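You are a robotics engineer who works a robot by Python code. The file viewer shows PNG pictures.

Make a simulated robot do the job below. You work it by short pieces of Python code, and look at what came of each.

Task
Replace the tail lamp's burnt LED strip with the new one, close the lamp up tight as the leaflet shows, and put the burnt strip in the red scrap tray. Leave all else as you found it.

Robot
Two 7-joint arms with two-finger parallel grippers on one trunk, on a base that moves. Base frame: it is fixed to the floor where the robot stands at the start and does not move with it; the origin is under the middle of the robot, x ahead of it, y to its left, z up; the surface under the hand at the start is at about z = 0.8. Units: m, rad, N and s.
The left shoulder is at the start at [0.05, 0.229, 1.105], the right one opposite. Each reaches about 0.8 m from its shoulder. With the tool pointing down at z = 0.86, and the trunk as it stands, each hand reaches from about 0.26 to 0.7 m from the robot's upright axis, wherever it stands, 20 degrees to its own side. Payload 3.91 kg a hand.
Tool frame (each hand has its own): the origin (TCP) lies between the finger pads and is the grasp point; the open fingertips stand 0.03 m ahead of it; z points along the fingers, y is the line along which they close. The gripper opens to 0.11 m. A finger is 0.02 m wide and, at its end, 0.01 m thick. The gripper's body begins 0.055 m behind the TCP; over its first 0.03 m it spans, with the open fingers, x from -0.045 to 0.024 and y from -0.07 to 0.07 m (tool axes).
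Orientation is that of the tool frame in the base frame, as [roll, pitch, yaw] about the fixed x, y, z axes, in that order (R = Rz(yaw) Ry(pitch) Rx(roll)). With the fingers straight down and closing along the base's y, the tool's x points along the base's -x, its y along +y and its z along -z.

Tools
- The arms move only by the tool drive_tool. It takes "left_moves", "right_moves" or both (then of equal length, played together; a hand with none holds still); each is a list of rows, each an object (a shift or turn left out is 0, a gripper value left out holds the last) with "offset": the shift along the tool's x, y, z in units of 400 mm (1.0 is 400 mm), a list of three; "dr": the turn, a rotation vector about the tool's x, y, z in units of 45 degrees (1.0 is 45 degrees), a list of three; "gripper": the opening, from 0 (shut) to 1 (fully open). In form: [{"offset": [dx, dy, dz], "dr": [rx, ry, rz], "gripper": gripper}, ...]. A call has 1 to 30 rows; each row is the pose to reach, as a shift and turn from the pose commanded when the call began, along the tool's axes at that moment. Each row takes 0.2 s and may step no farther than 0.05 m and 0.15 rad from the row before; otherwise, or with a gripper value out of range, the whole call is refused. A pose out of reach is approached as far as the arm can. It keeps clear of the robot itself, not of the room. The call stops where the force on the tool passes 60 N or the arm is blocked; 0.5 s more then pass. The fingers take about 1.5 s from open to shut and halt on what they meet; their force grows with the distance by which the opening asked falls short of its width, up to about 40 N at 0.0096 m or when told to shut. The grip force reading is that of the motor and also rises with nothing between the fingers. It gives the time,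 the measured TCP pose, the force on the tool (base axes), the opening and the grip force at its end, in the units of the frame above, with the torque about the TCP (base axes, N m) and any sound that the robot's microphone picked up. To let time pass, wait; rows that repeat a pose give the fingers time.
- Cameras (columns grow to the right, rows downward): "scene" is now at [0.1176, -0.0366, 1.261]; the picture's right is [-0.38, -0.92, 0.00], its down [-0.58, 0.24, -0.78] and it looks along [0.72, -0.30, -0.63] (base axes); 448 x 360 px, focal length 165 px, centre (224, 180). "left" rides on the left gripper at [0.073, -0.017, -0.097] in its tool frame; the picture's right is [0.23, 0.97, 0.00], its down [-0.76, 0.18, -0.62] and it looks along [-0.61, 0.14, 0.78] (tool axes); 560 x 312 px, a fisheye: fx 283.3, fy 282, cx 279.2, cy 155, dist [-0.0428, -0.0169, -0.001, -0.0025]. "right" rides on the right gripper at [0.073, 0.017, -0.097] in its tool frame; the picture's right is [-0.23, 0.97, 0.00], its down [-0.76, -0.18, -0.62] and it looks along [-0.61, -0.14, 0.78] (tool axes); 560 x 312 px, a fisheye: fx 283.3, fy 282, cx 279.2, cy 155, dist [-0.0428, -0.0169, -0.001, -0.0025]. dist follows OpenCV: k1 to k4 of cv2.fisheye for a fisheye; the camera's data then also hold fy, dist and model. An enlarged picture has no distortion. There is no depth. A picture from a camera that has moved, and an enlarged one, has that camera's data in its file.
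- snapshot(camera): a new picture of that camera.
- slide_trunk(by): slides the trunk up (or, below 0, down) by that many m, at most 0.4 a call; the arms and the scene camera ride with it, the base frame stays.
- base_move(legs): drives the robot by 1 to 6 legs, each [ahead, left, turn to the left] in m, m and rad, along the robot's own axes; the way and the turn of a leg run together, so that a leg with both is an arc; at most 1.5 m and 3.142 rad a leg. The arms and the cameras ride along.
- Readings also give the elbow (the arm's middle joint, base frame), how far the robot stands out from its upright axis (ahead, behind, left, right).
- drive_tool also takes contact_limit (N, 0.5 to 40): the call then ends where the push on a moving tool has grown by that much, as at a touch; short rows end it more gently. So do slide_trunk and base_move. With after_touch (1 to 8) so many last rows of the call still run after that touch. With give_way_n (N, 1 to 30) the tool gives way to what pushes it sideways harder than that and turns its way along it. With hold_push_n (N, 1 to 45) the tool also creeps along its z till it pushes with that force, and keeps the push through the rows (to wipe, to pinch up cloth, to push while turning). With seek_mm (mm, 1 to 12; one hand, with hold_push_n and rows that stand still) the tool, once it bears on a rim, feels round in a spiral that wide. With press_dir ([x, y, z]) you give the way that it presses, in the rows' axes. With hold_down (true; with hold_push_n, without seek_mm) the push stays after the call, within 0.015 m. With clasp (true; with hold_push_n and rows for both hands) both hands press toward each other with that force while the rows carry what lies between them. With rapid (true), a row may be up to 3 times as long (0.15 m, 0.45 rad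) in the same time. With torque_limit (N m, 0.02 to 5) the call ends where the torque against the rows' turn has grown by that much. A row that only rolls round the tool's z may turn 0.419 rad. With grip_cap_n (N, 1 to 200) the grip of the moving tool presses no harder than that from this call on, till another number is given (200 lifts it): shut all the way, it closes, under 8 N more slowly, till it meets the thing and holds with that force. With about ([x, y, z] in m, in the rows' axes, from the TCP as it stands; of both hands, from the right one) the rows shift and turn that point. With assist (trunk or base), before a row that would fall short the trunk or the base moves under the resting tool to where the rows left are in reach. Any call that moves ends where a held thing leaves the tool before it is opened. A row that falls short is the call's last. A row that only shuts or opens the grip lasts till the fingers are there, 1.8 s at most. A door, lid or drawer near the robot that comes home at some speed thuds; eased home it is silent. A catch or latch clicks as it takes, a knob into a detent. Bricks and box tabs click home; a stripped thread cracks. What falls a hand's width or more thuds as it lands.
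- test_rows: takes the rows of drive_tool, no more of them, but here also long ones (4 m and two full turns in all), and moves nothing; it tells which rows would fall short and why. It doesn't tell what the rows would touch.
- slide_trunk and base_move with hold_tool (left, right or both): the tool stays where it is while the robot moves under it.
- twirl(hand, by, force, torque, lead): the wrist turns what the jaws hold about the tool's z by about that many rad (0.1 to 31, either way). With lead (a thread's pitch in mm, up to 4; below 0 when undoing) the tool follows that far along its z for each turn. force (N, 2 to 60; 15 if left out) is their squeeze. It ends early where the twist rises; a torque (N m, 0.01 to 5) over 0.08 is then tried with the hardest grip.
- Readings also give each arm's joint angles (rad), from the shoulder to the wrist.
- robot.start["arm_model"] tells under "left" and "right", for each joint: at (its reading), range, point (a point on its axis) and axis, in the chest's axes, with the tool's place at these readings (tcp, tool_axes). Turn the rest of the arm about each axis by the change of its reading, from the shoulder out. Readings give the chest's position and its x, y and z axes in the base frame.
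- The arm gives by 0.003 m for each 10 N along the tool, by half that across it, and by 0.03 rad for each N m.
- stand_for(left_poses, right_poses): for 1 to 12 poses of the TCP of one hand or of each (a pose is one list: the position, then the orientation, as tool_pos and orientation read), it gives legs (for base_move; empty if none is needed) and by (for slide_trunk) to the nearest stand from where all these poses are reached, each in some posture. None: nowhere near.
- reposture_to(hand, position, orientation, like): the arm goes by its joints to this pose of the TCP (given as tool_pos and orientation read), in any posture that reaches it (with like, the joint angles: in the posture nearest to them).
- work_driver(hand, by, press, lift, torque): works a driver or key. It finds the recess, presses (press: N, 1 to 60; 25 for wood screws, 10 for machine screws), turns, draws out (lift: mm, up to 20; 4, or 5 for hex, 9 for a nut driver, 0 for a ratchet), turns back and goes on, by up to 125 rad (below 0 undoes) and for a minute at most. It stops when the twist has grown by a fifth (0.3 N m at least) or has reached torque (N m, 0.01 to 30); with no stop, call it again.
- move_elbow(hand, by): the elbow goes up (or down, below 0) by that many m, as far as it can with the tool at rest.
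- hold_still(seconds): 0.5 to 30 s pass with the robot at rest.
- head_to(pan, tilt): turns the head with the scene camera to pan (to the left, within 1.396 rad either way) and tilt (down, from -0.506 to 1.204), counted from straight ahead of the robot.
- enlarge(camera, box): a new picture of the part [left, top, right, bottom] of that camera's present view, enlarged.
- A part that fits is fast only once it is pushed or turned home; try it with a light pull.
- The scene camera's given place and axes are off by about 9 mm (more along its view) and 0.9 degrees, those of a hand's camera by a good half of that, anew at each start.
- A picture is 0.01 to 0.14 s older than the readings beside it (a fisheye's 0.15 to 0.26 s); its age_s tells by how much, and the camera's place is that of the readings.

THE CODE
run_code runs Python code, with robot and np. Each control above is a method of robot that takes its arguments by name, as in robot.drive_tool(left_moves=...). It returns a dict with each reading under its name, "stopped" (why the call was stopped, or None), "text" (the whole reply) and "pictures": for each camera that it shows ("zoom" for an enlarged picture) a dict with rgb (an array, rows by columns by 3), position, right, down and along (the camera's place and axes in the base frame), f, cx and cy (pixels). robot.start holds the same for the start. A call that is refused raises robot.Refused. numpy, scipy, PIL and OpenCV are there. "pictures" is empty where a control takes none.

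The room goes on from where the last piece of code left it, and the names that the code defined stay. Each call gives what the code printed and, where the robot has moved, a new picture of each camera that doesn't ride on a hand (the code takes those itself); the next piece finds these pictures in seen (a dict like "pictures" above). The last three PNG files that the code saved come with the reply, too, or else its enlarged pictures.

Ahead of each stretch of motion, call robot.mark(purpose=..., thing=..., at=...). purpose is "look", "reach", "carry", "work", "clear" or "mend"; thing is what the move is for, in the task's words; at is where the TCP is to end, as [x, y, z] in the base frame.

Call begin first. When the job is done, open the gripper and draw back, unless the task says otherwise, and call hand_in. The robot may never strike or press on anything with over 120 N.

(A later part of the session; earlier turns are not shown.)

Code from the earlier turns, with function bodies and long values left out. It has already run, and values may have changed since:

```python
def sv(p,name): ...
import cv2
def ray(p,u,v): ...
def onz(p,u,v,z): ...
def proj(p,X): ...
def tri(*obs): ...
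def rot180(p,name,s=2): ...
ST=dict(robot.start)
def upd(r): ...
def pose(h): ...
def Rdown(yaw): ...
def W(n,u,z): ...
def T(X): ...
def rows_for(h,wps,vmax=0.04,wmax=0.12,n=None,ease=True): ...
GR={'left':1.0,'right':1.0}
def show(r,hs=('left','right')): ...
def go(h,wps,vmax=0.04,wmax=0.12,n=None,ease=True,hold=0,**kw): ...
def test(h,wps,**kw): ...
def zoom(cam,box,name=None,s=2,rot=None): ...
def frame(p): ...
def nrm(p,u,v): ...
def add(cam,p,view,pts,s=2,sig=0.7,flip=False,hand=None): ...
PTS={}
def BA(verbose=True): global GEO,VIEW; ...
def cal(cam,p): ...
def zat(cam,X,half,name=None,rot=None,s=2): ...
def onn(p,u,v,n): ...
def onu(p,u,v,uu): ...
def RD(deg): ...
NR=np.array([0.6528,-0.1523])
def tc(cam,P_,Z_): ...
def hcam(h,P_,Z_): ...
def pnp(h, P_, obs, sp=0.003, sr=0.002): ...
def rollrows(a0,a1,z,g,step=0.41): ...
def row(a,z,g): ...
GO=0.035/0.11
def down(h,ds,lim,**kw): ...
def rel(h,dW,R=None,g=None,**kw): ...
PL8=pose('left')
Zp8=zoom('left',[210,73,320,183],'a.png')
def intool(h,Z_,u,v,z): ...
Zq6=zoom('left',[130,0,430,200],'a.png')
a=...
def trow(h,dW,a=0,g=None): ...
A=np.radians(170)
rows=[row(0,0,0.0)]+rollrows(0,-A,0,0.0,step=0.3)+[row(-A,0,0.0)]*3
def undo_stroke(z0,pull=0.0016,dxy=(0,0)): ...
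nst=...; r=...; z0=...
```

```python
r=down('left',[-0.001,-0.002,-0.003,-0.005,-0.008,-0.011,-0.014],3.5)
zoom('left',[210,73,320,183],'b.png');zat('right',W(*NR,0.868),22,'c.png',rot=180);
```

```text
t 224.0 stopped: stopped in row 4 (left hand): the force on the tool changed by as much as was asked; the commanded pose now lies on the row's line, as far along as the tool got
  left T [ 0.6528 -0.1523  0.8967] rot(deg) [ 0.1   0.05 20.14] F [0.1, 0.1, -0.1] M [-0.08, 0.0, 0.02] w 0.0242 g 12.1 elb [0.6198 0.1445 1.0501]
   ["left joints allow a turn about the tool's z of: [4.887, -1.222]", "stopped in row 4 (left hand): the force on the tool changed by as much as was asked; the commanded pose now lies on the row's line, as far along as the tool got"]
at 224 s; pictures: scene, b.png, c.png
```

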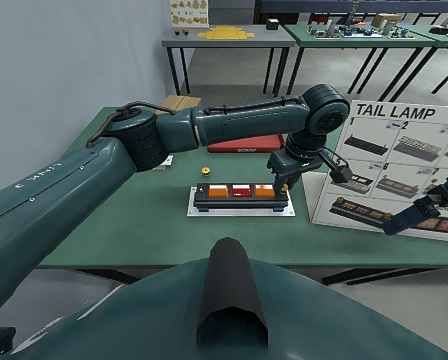

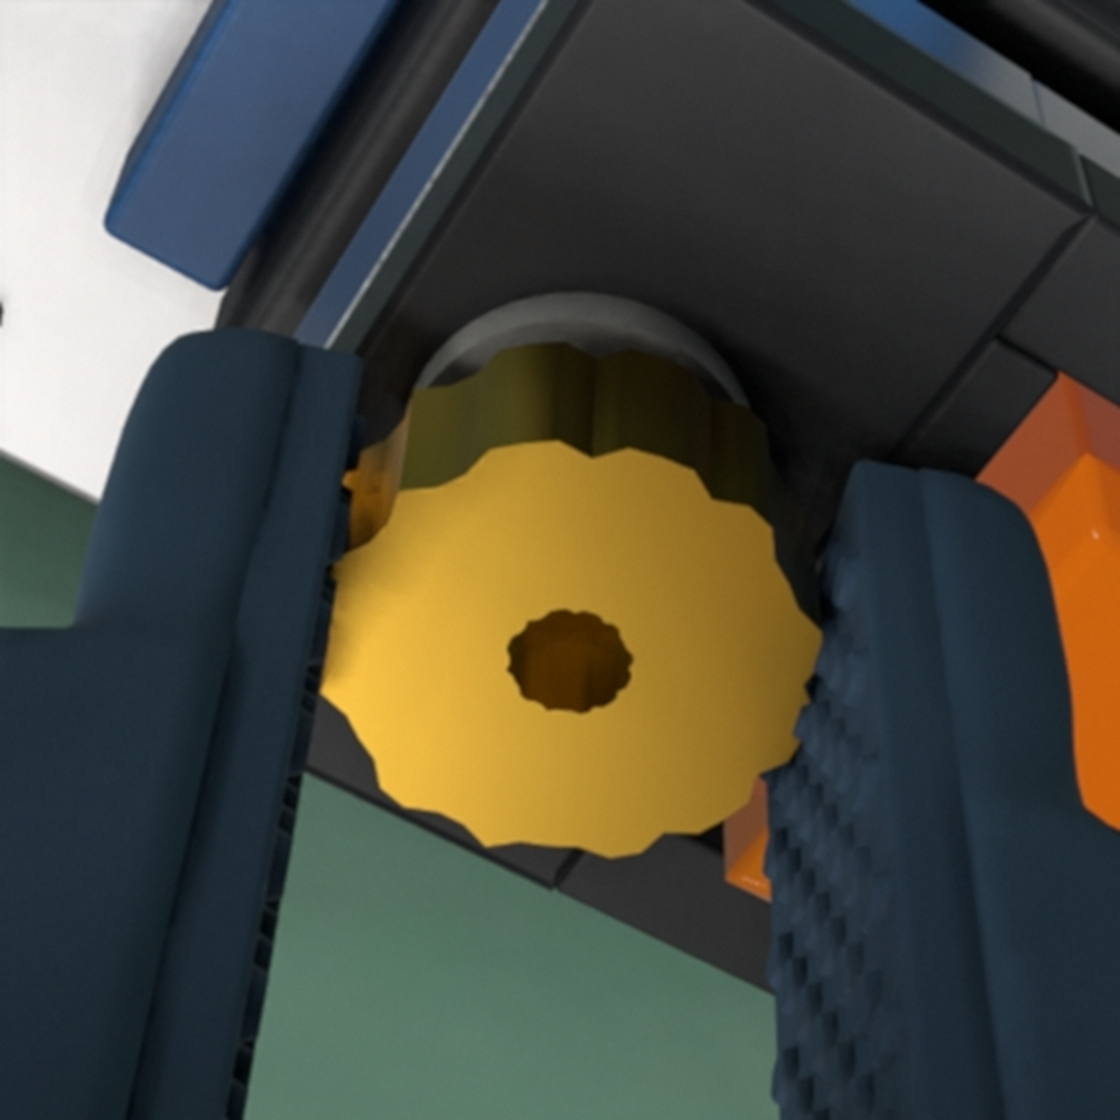

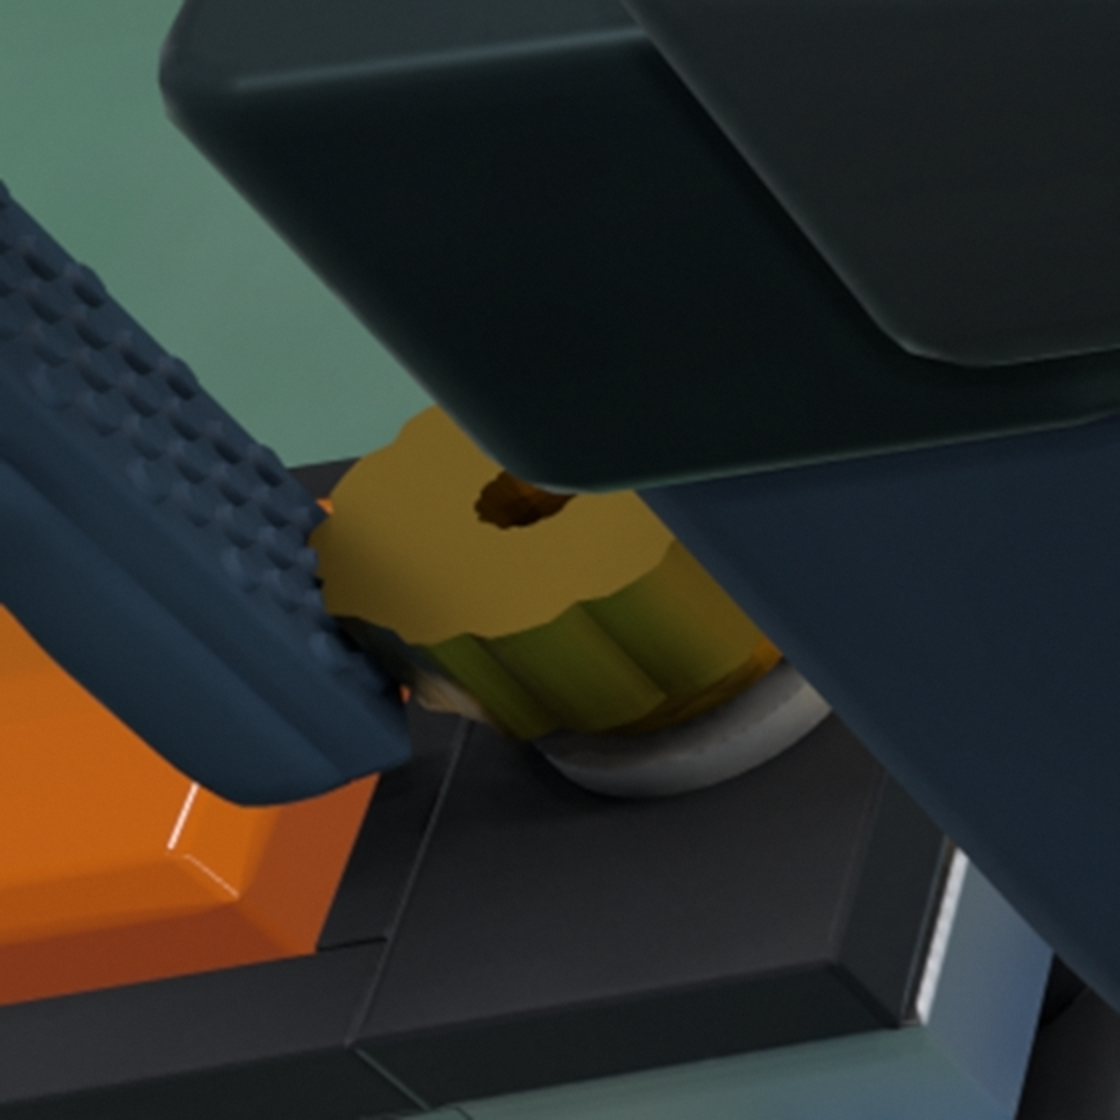

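```python
def holev(h='left'):
    p=zoom(h,[210,73,320,183]);im=np.asarray(p['rgb']).astype(float)
    sub=im[285:380,235:335];g=sub[...,0]+sub[...,1];t=(g.min()+np.median(g))/2
    m=(g<t).astype(np.uint8);n,lab,st,ce=cv2.connectedComponentsWithStats(m);i=1+np.argmax(st[1:,4]);return np.round((ce[i]+[235.5,285.5])*2),st[i,4]
print(holev())
z0=0.0005
for i in range(5):
    F=np.array(r.get('left_mean force',[0,0,0]));dxy=pose('left')[1].inv().apply([F[0],F[1],0])[:2]*0.00008
    r=undo_stroke(z0,pull=0.002,dxy=dxy);z0=0.002-0.0005;nst+=1;print(holev())
    if r['stopped']:break
r=down('left',[-0.001,-0.002,-0.003,-0.005,-0.008,-0.011,-0.014],3.5)
zoom('left',[210,73,320,183],'b.png');zoom('scene',[188,150,310,230],'c.png');
```

```text
(array([570., 662.]), np.int32(2393))
230.3 None [ 0.6528 -0.1512  0.8979] mean [-0.86, 0.24, -2.5] 0.0253 [0.6168 0.146  1.0527]
(array([570., 654.]), np.int32(2390))
237.1 None [ 0.653  -0.1516  0.8989] mean [-0.21, -0.48, -2.75] 0.0252 [0.6206 0.1455 1.0539]
(array([570., 658.]), np.int32(2382))
243.3 None [ 0.6527 -0.1521  0.8989] mean [-1.88, -1.28, -1.64] 0.0235 [0.6188 0.1455 1.0566]
(array([565., 667.]), np.int32(2333))
249.8 None [ 0.6528 -0.1514  0.8994] mean [-0.16, 0.26, -2.98] 0.0245 [0.6226 0.1452 1.0596]
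(array([572., 654.]), np.int32(2384))
256.0 None [ 0.6517 -0.1517  0.8999] mean [-1.15, -1.15, -2.33] 0.0252 [0.6212 0.1463 1.0602]
(array([565., 674.]), np.int32(2352))
t 258.0 stopped: stopped in row 7 (left hand): the force on the tool changed by as much as was asked; the commanded pose now lies on the row's line, as far along as the tool got
  left T [ 0.6533 -0.1518  0.9083] rot(deg) [-0.24  0.25 19.92] F [-0.7, 0.2, -2.3] M [0.02, 0.03, 0.01] w 0.0256 g 12.0 elb [0.6185 0.1477 1.0623]
   ["left joints allow a turn about the tool's z of: [4.887, -1.222]", "stopped in row 7 (left hand): the force on the tool changed by as much as was asked; the commanded pose now lies on the row's line, as far along as the tool got"]
at 258 s; pictures: scene, b.png, c.png
```

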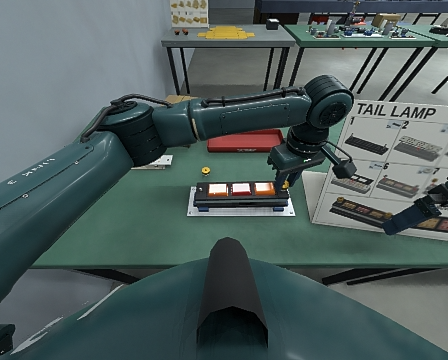

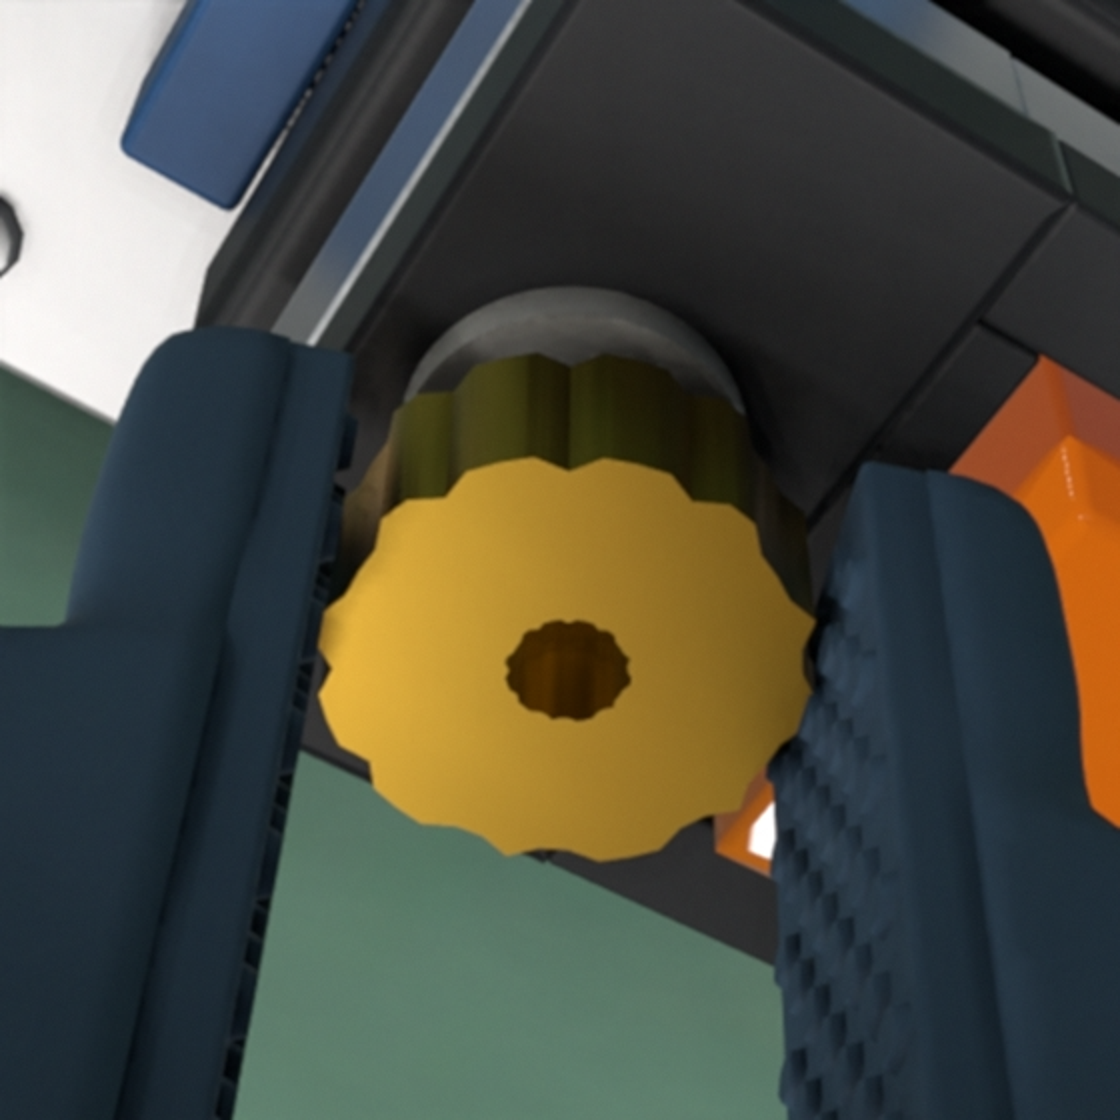

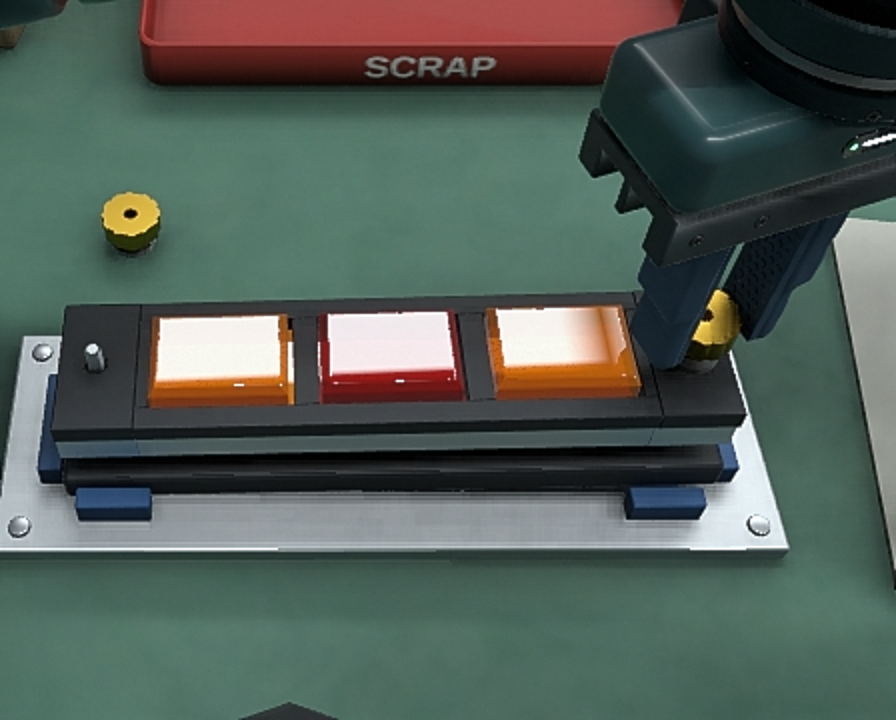

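```python
robot.mark(purpose='mend',thing='tail lamp',at=list(W(*NR,0.899)))
r=down('left',[0.002,0.004,0.006,0.0075,0.0085,0.0093,0.010,0.0105,0.011],4.0)
print(holev())
zoom('left',[210,73,320,183],'b.png');zoom('scene',[188,150,310,230],'c.png');zat('right',W(*NR,0.85),40,'a.png',rot=180);
```

```text
t 260.4 stopped: stopped in row 9 (left hand): the force on the tool changed by as much as was asked; the commanded pose now lies on the row's line, as far along as the tool got
  left T [ 0.6523 -0.1523  0.8995] rot(deg) [-0.13  0.24 19.92] F [-0.5, 0.5, -0.7] M [-0.04, -0.01, 0.0] w 0.0251 g 11.6 elb [0.6199 0.1459 1.0566]
   ["left joints allow a turn about the tool's z of: [4.887, -1.222]", "stopped in row 9 (left hand): the force on the tool changed by as much as was asked; the commanded pose now lies on the row's line, as far along as the tool got"]
(array([567., 665.]), np.int32(2354))
at 260 s; pictures: scene, b.png, c.png, a.png
```

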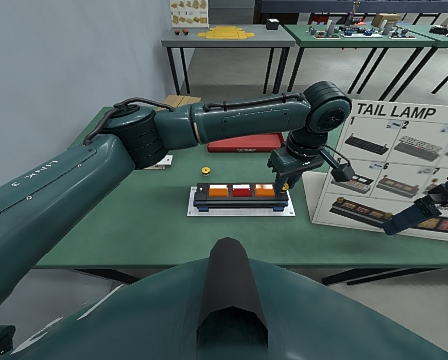

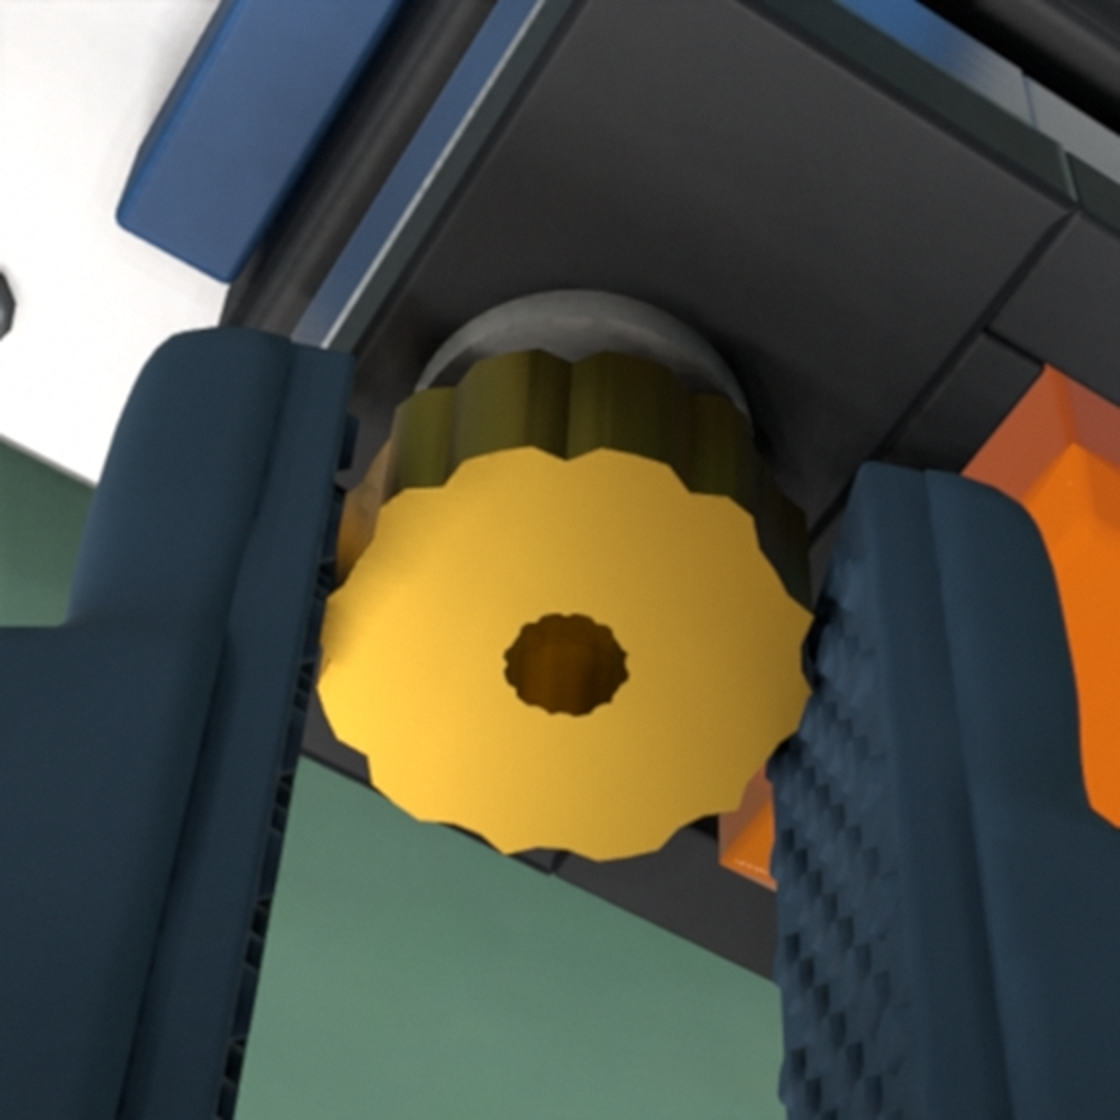

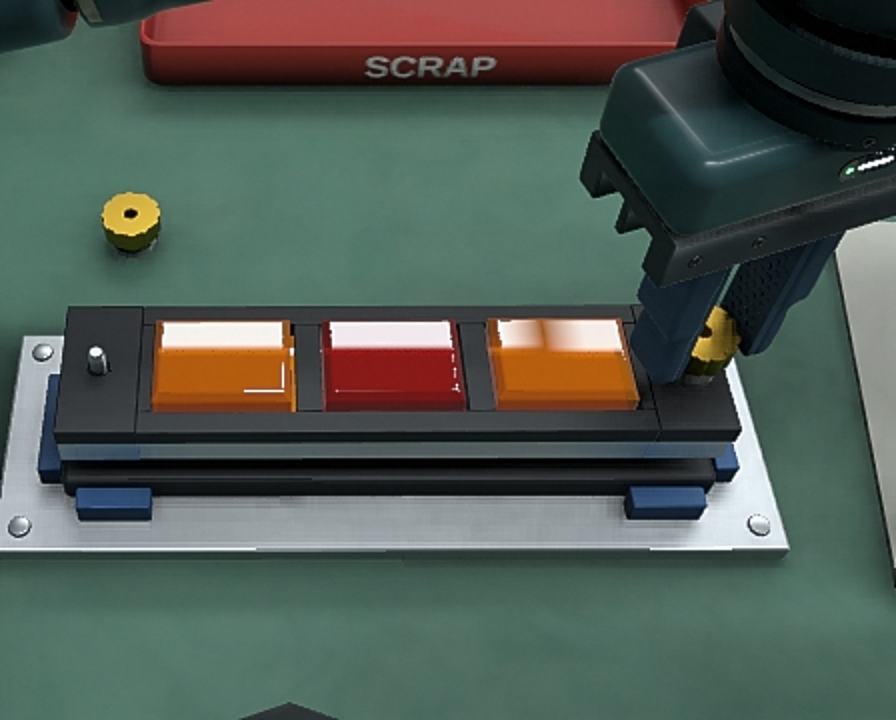

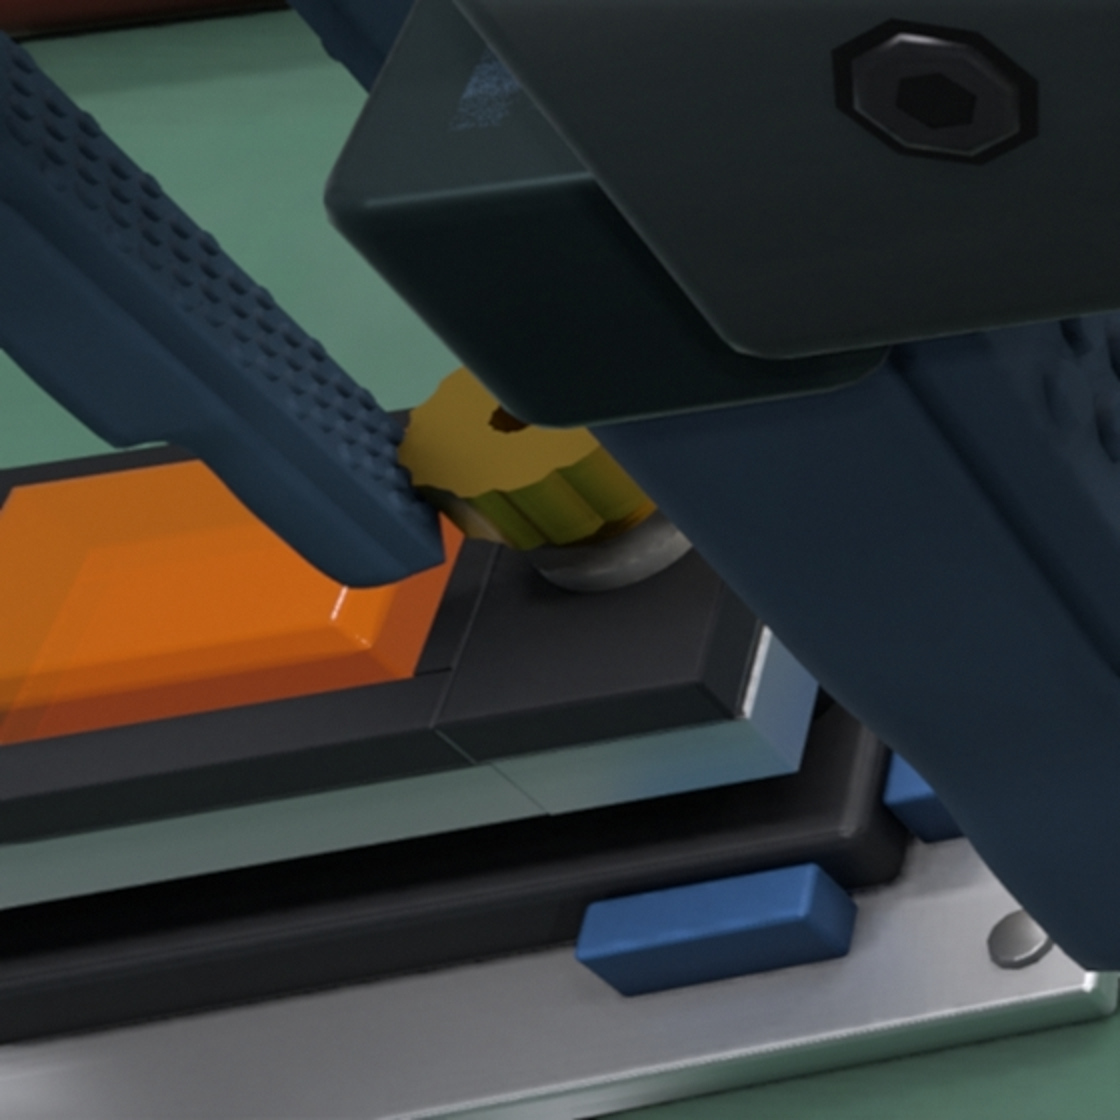

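```python
robot.mark(purpose='work',thing='right thumb nut',at=list(W(*NR,0.901)))
z0=0.0007
for i in range(4):
    F=np.array(r.get('left_mean force',[0,0,0]));dxy=pose('left')[1].inv().apply([F[0],F[1],0])[:2]*0.00008
    r=undo_stroke(z0,pull=0.002,dxy=dxy);z0=0.002-0.0005;nst+=1;print(holev())
    if r['stopped'] or r['left_mean force'][2]>-1.1:break
print(nst)
zoom('left',[210,73,320,183],'b.png');zoom('scene',[188,150,310,230],'c.png');
```

```text
266.9 None [ 0.6526 -0.1517  0.9   ] mean [0.36, 0.13, -0.12] 0.025 [0.6208 0.1449 1.0602]
(array([572., 661.]), np.int32(2410))
9
at 267 s; pictures: scene, b.png, c.png
```

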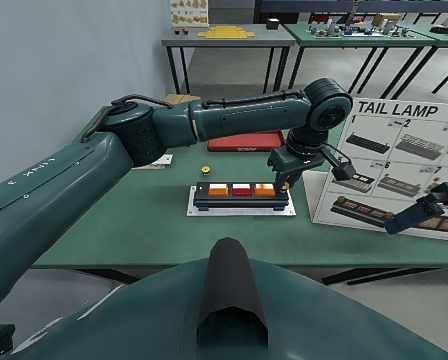

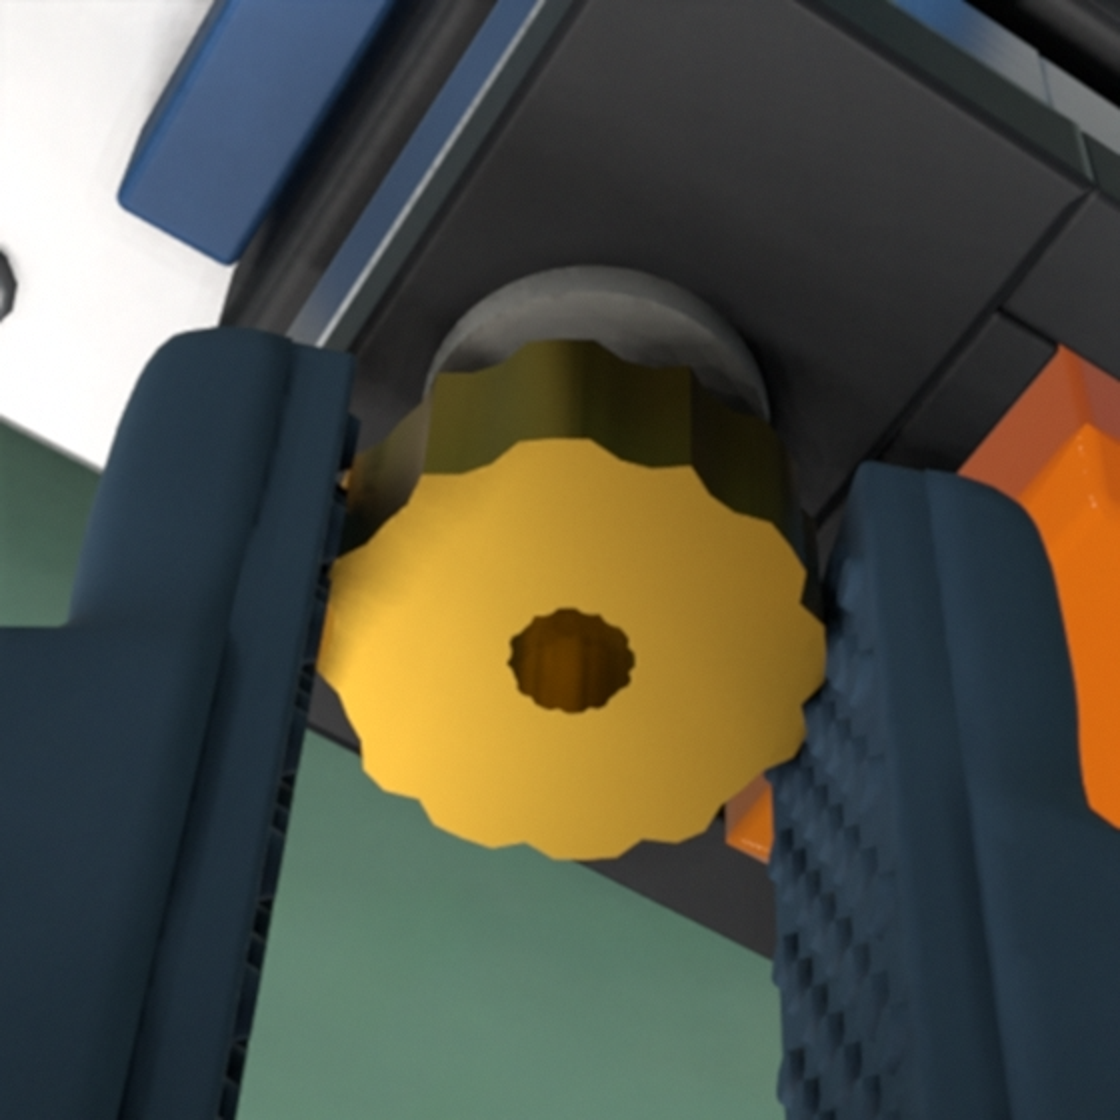

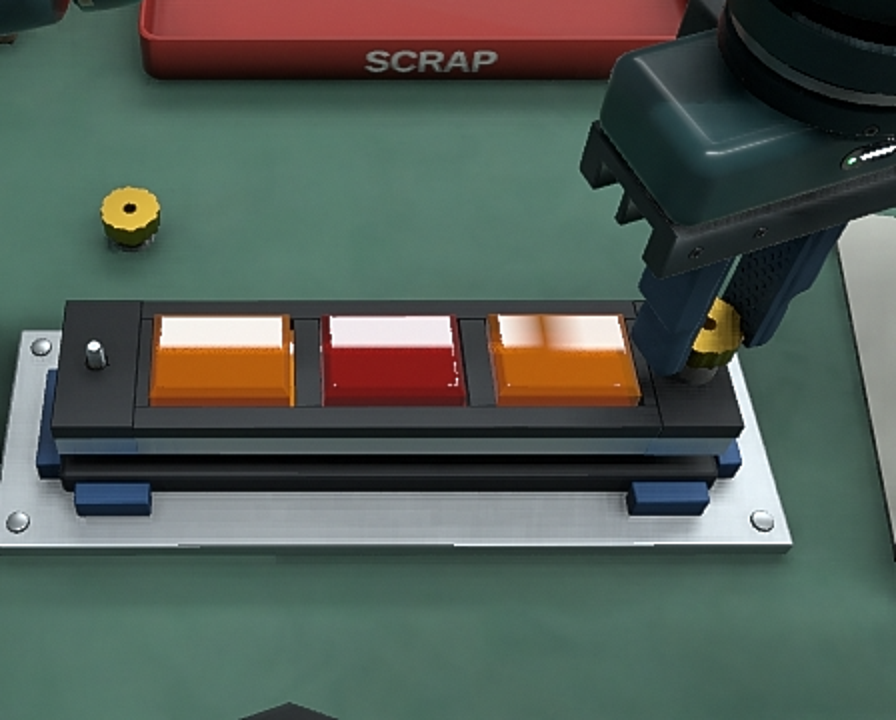

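```python
robot.mark(purpose='carry',thing='right thumb nut',at=list(W(0.76,-0.10,0.838)))
r=down('left',[-0.002,-0.005,-0.009,-0.014],1.8)
zoom('left',[210,50,340,180],'b.png');zoom('scene',[188,150,310,230],'c.png');zat('right',W(*NR,0.865),22,'a.png',rot=180);
```

```text
t 268.2 stopped: None
  left T [ 0.6534 -0.1528  0.9146] rot(deg) [-0.37  0.09 20.14] F [-0.9, -0.4, -0.6] M [0.01, 0.02, -0.03] w 0.025 g 12.0 elb [0.6202 0.1461 1.0645]
   ["left joints allow a turn about the tool's z of: [4.887, -1.222]"]
at 268 s; pictures: scene, b.png, c.png, a.png
```

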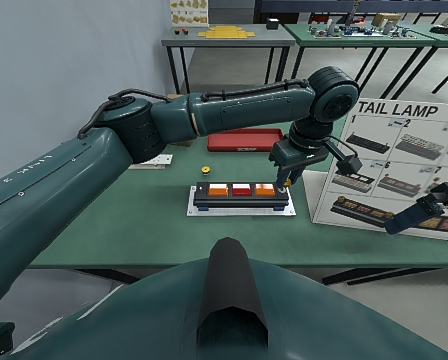

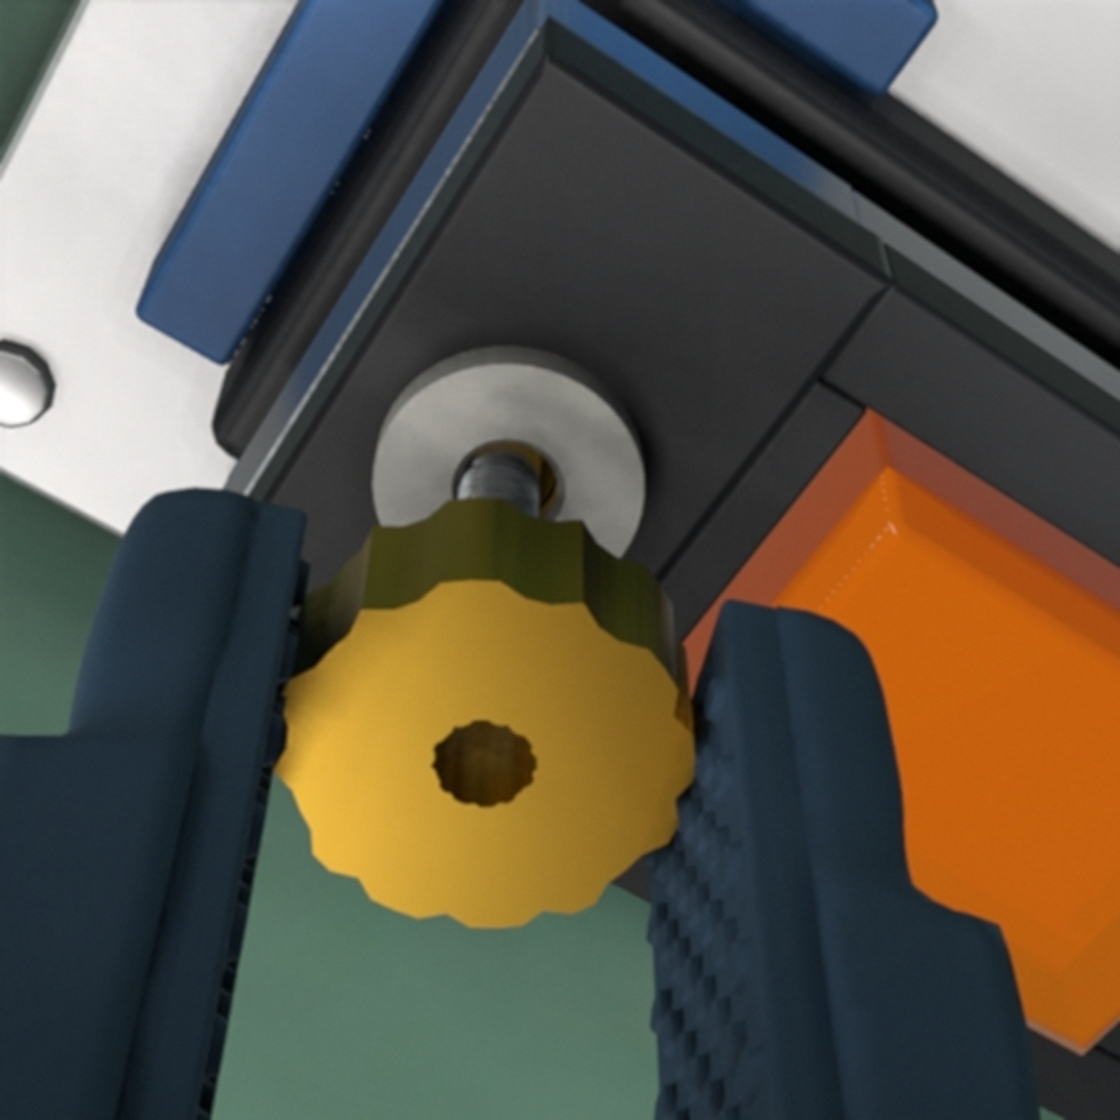

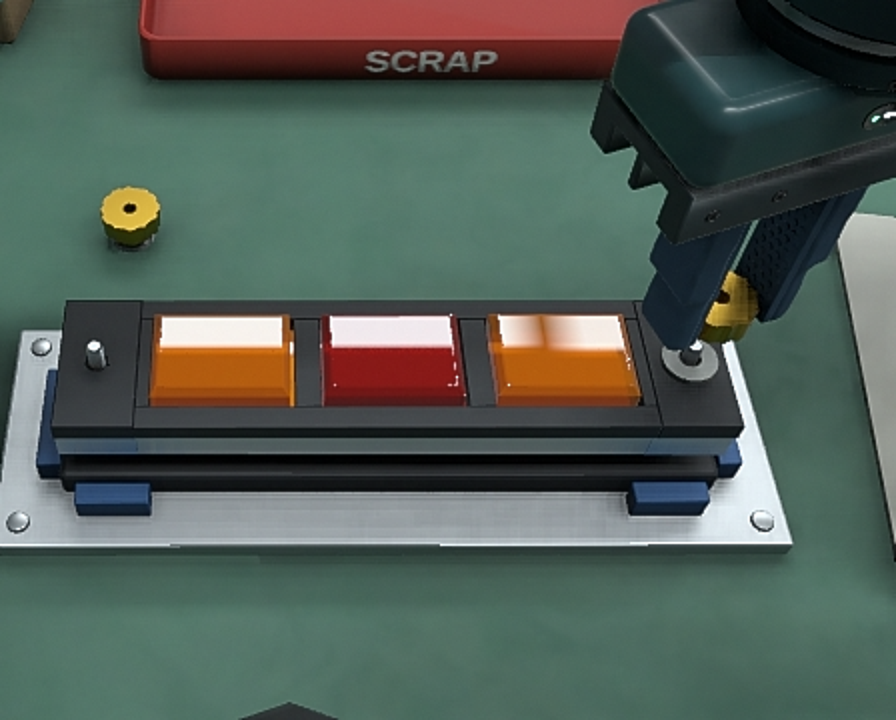

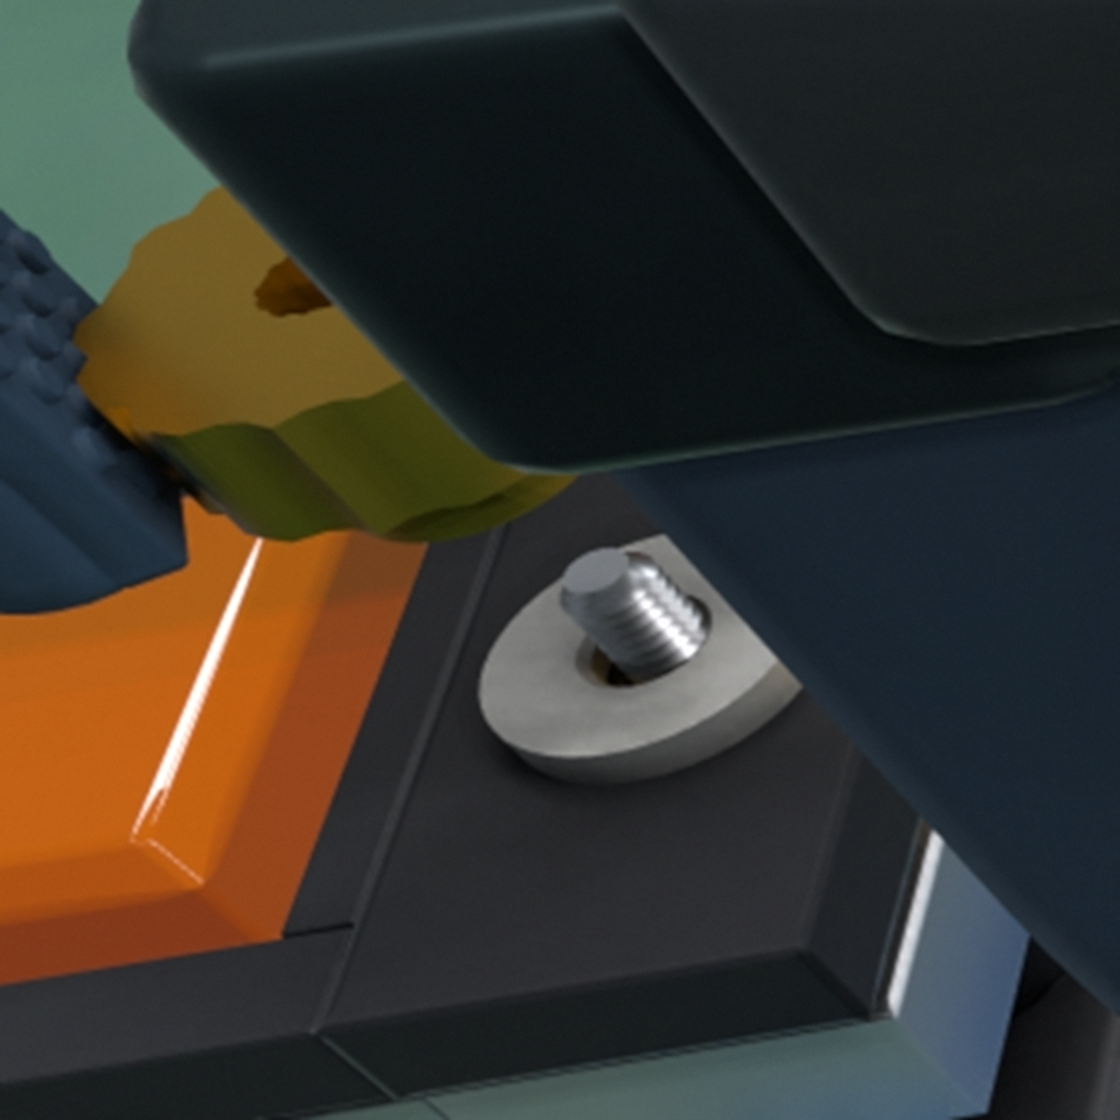

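```python
GR['left']=0
r=go('left',[(W(0.69,-0.135,0.915),RD(15),None),(W(0.745,-0.08,0.885),RD(5),None),(W(0.76,-0.06,0.843),RD(0),None)],vmax=0.025)
r=down('left',[0.002,0.004,0.005,0.006,0.007,0.008,0.009,0.010,0.011],2.5)
PD2=pose('left');print(holev())
```

```text
t 270.6 stopped: None
  left T [ 0.7592 -0.0585  0.8432] rot(deg) [ 0.18  0.31 -0.09] F [-0.6, 0.5, -0.5] M [0.0, 0.02, -0.02] w 0.025 g 12.0 elb [0.6265 0.211  1.0374]
   ["left joints allow a turn about the tool's z of: [4.189, -2.094]"]
t 272.9 stopped: stopped in row 9 (left hand): the force on the tool changed by as much as was asked; the commanded pose now lies on the row's line, as far along as the tool got
  left T [ 0.7594 -0.0589  0.8354] rot(deg) [ 0.18  0.31 -0.09] F [-0.7, -0.1, 0.0] M [-0.02, 0.05, -0.03] w 0.025 g 12.0 elb [0.627  0.2094 1.0311]
   ["left joints allow a turn about the tool's z of: [4.189, -1.92]", "stopped in row 9 (left hand): the force on the tool changed by as much as was asked; the commanded pose now lies on the row's line, as far along as the tool got"]
(array([571., 661.]), np.int32(2423))
at 273 s; pictures: scene, 185_zoom.png
```

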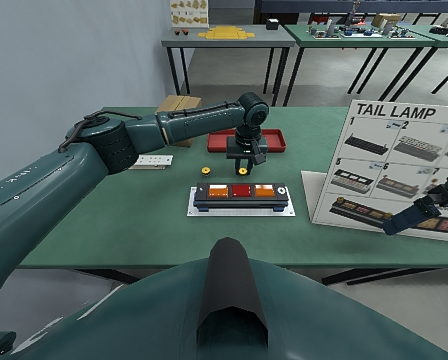

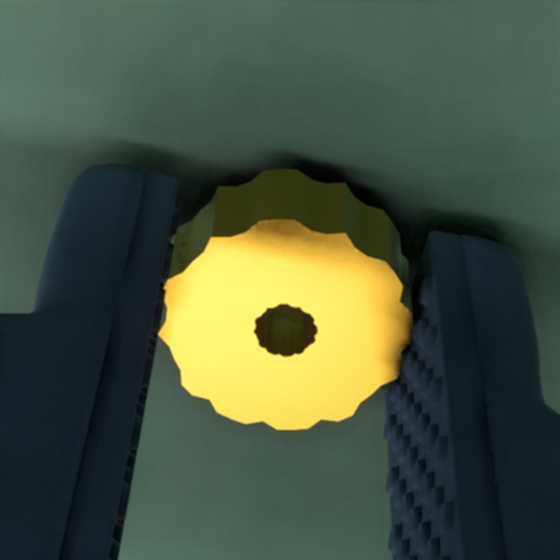

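```python
def go2(lw,rw,n=None,test_only=False,**kw):
    nl=len(rows_for('left',lw));nr=len(rows_for('right',rw));n=n or max(nl,nr)
    a=rows_for('left',lw,n=n);b=rows_for('right',rw,n=n)
    if test_only: print(n,robot.test_rows(left_moves=a,right_moves=b)['text']);return
    r=upd(robot.drive_tool(left_moves=a,right_moves=b,**kw));GR['left']=a[-1]['gripper'];GR['right']=b[-1]['gripper'];show(r);return r
YL=0.27  # lamp yaw in my table frame, deg
CEN=np.array([0.6523,-0.0443])
robot.mark(purpose='clear',thing='right thumb nut',at=list(W(0.652,0.17,0.96)))
r=upd(robot.drive_tool(left_moves=[row(0,0,GO)]));GR['left']=GO
lw=[(W(0.76,-0.058,0.885),RD(-3),None),(W(0.73,0.03,0.935),RD(-35),0.45),(W(0.652,0.17,0.96),RD(-90+YL),0.062/0.11)]
rw=[(W(0.535,-0.28,0.97),RD(25),0.9),(W(*CEN,0.915),RD(90+YL),0.075/0.11)]
go2(lw,rw,test_only=True)
robot.mark(purpose='reach',thing='lamp cover (bezel, lenses, reflector)',at=list(W(*CEN,0.864)))
r=go2(lw,rw)
PR2=pose('right');PL9=pose('left')
Ra=zoom('right',[130,0,430,200],'a.png');La=zoom('left',[170,60,390,230],'b.png');Sa=zoom('scene',[185,140,305,225],'c.png')
```

```text
17 right hand would fall short: row 14, 15, 16, 17 (row 14: joint 1, 2 at its end (1 is at the shoulder); short by 0.016 m and 0.07 rad; the last pose is in reach with the trunk moved by 0.05 m; with assist the robot looks for a place from which the rows are in reach)
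t 274.9 stopped: None
  left T [ 0.7569 -0.0524  0.8911] rot(deg) [-0.25 -0.28 -5.82] F [0.9, -0.8, 0.6] M [0.02, -0.02, -0.02] w 0.0361 g 0.0 elb [0.6318 0.2222 1.0571]
  right T [ 0.5199 -0.3238  0.9726] rot(deg) [-0.03  0.01  7.59] F [-0.6, -0.1, -0.1] M [0.0, 0.02, -0.03] w 0.105 g 0.0 elb [ 0.3024 -0.5237  1.1816]
   ['right hand out of reach, approached as far as the arm can: row 3 (row 3: joint 4 at its end (1 is at the shoulder); short by 0.008 m and 0.052 rad)', "left joints allow a turn about the tool's z of: [4.014, -1.92]", "right joints allow a turn about the tool's z of: [2.618, -3.665]"]
at 275 s; pictures: scene, a.png, b.png, c.png
```

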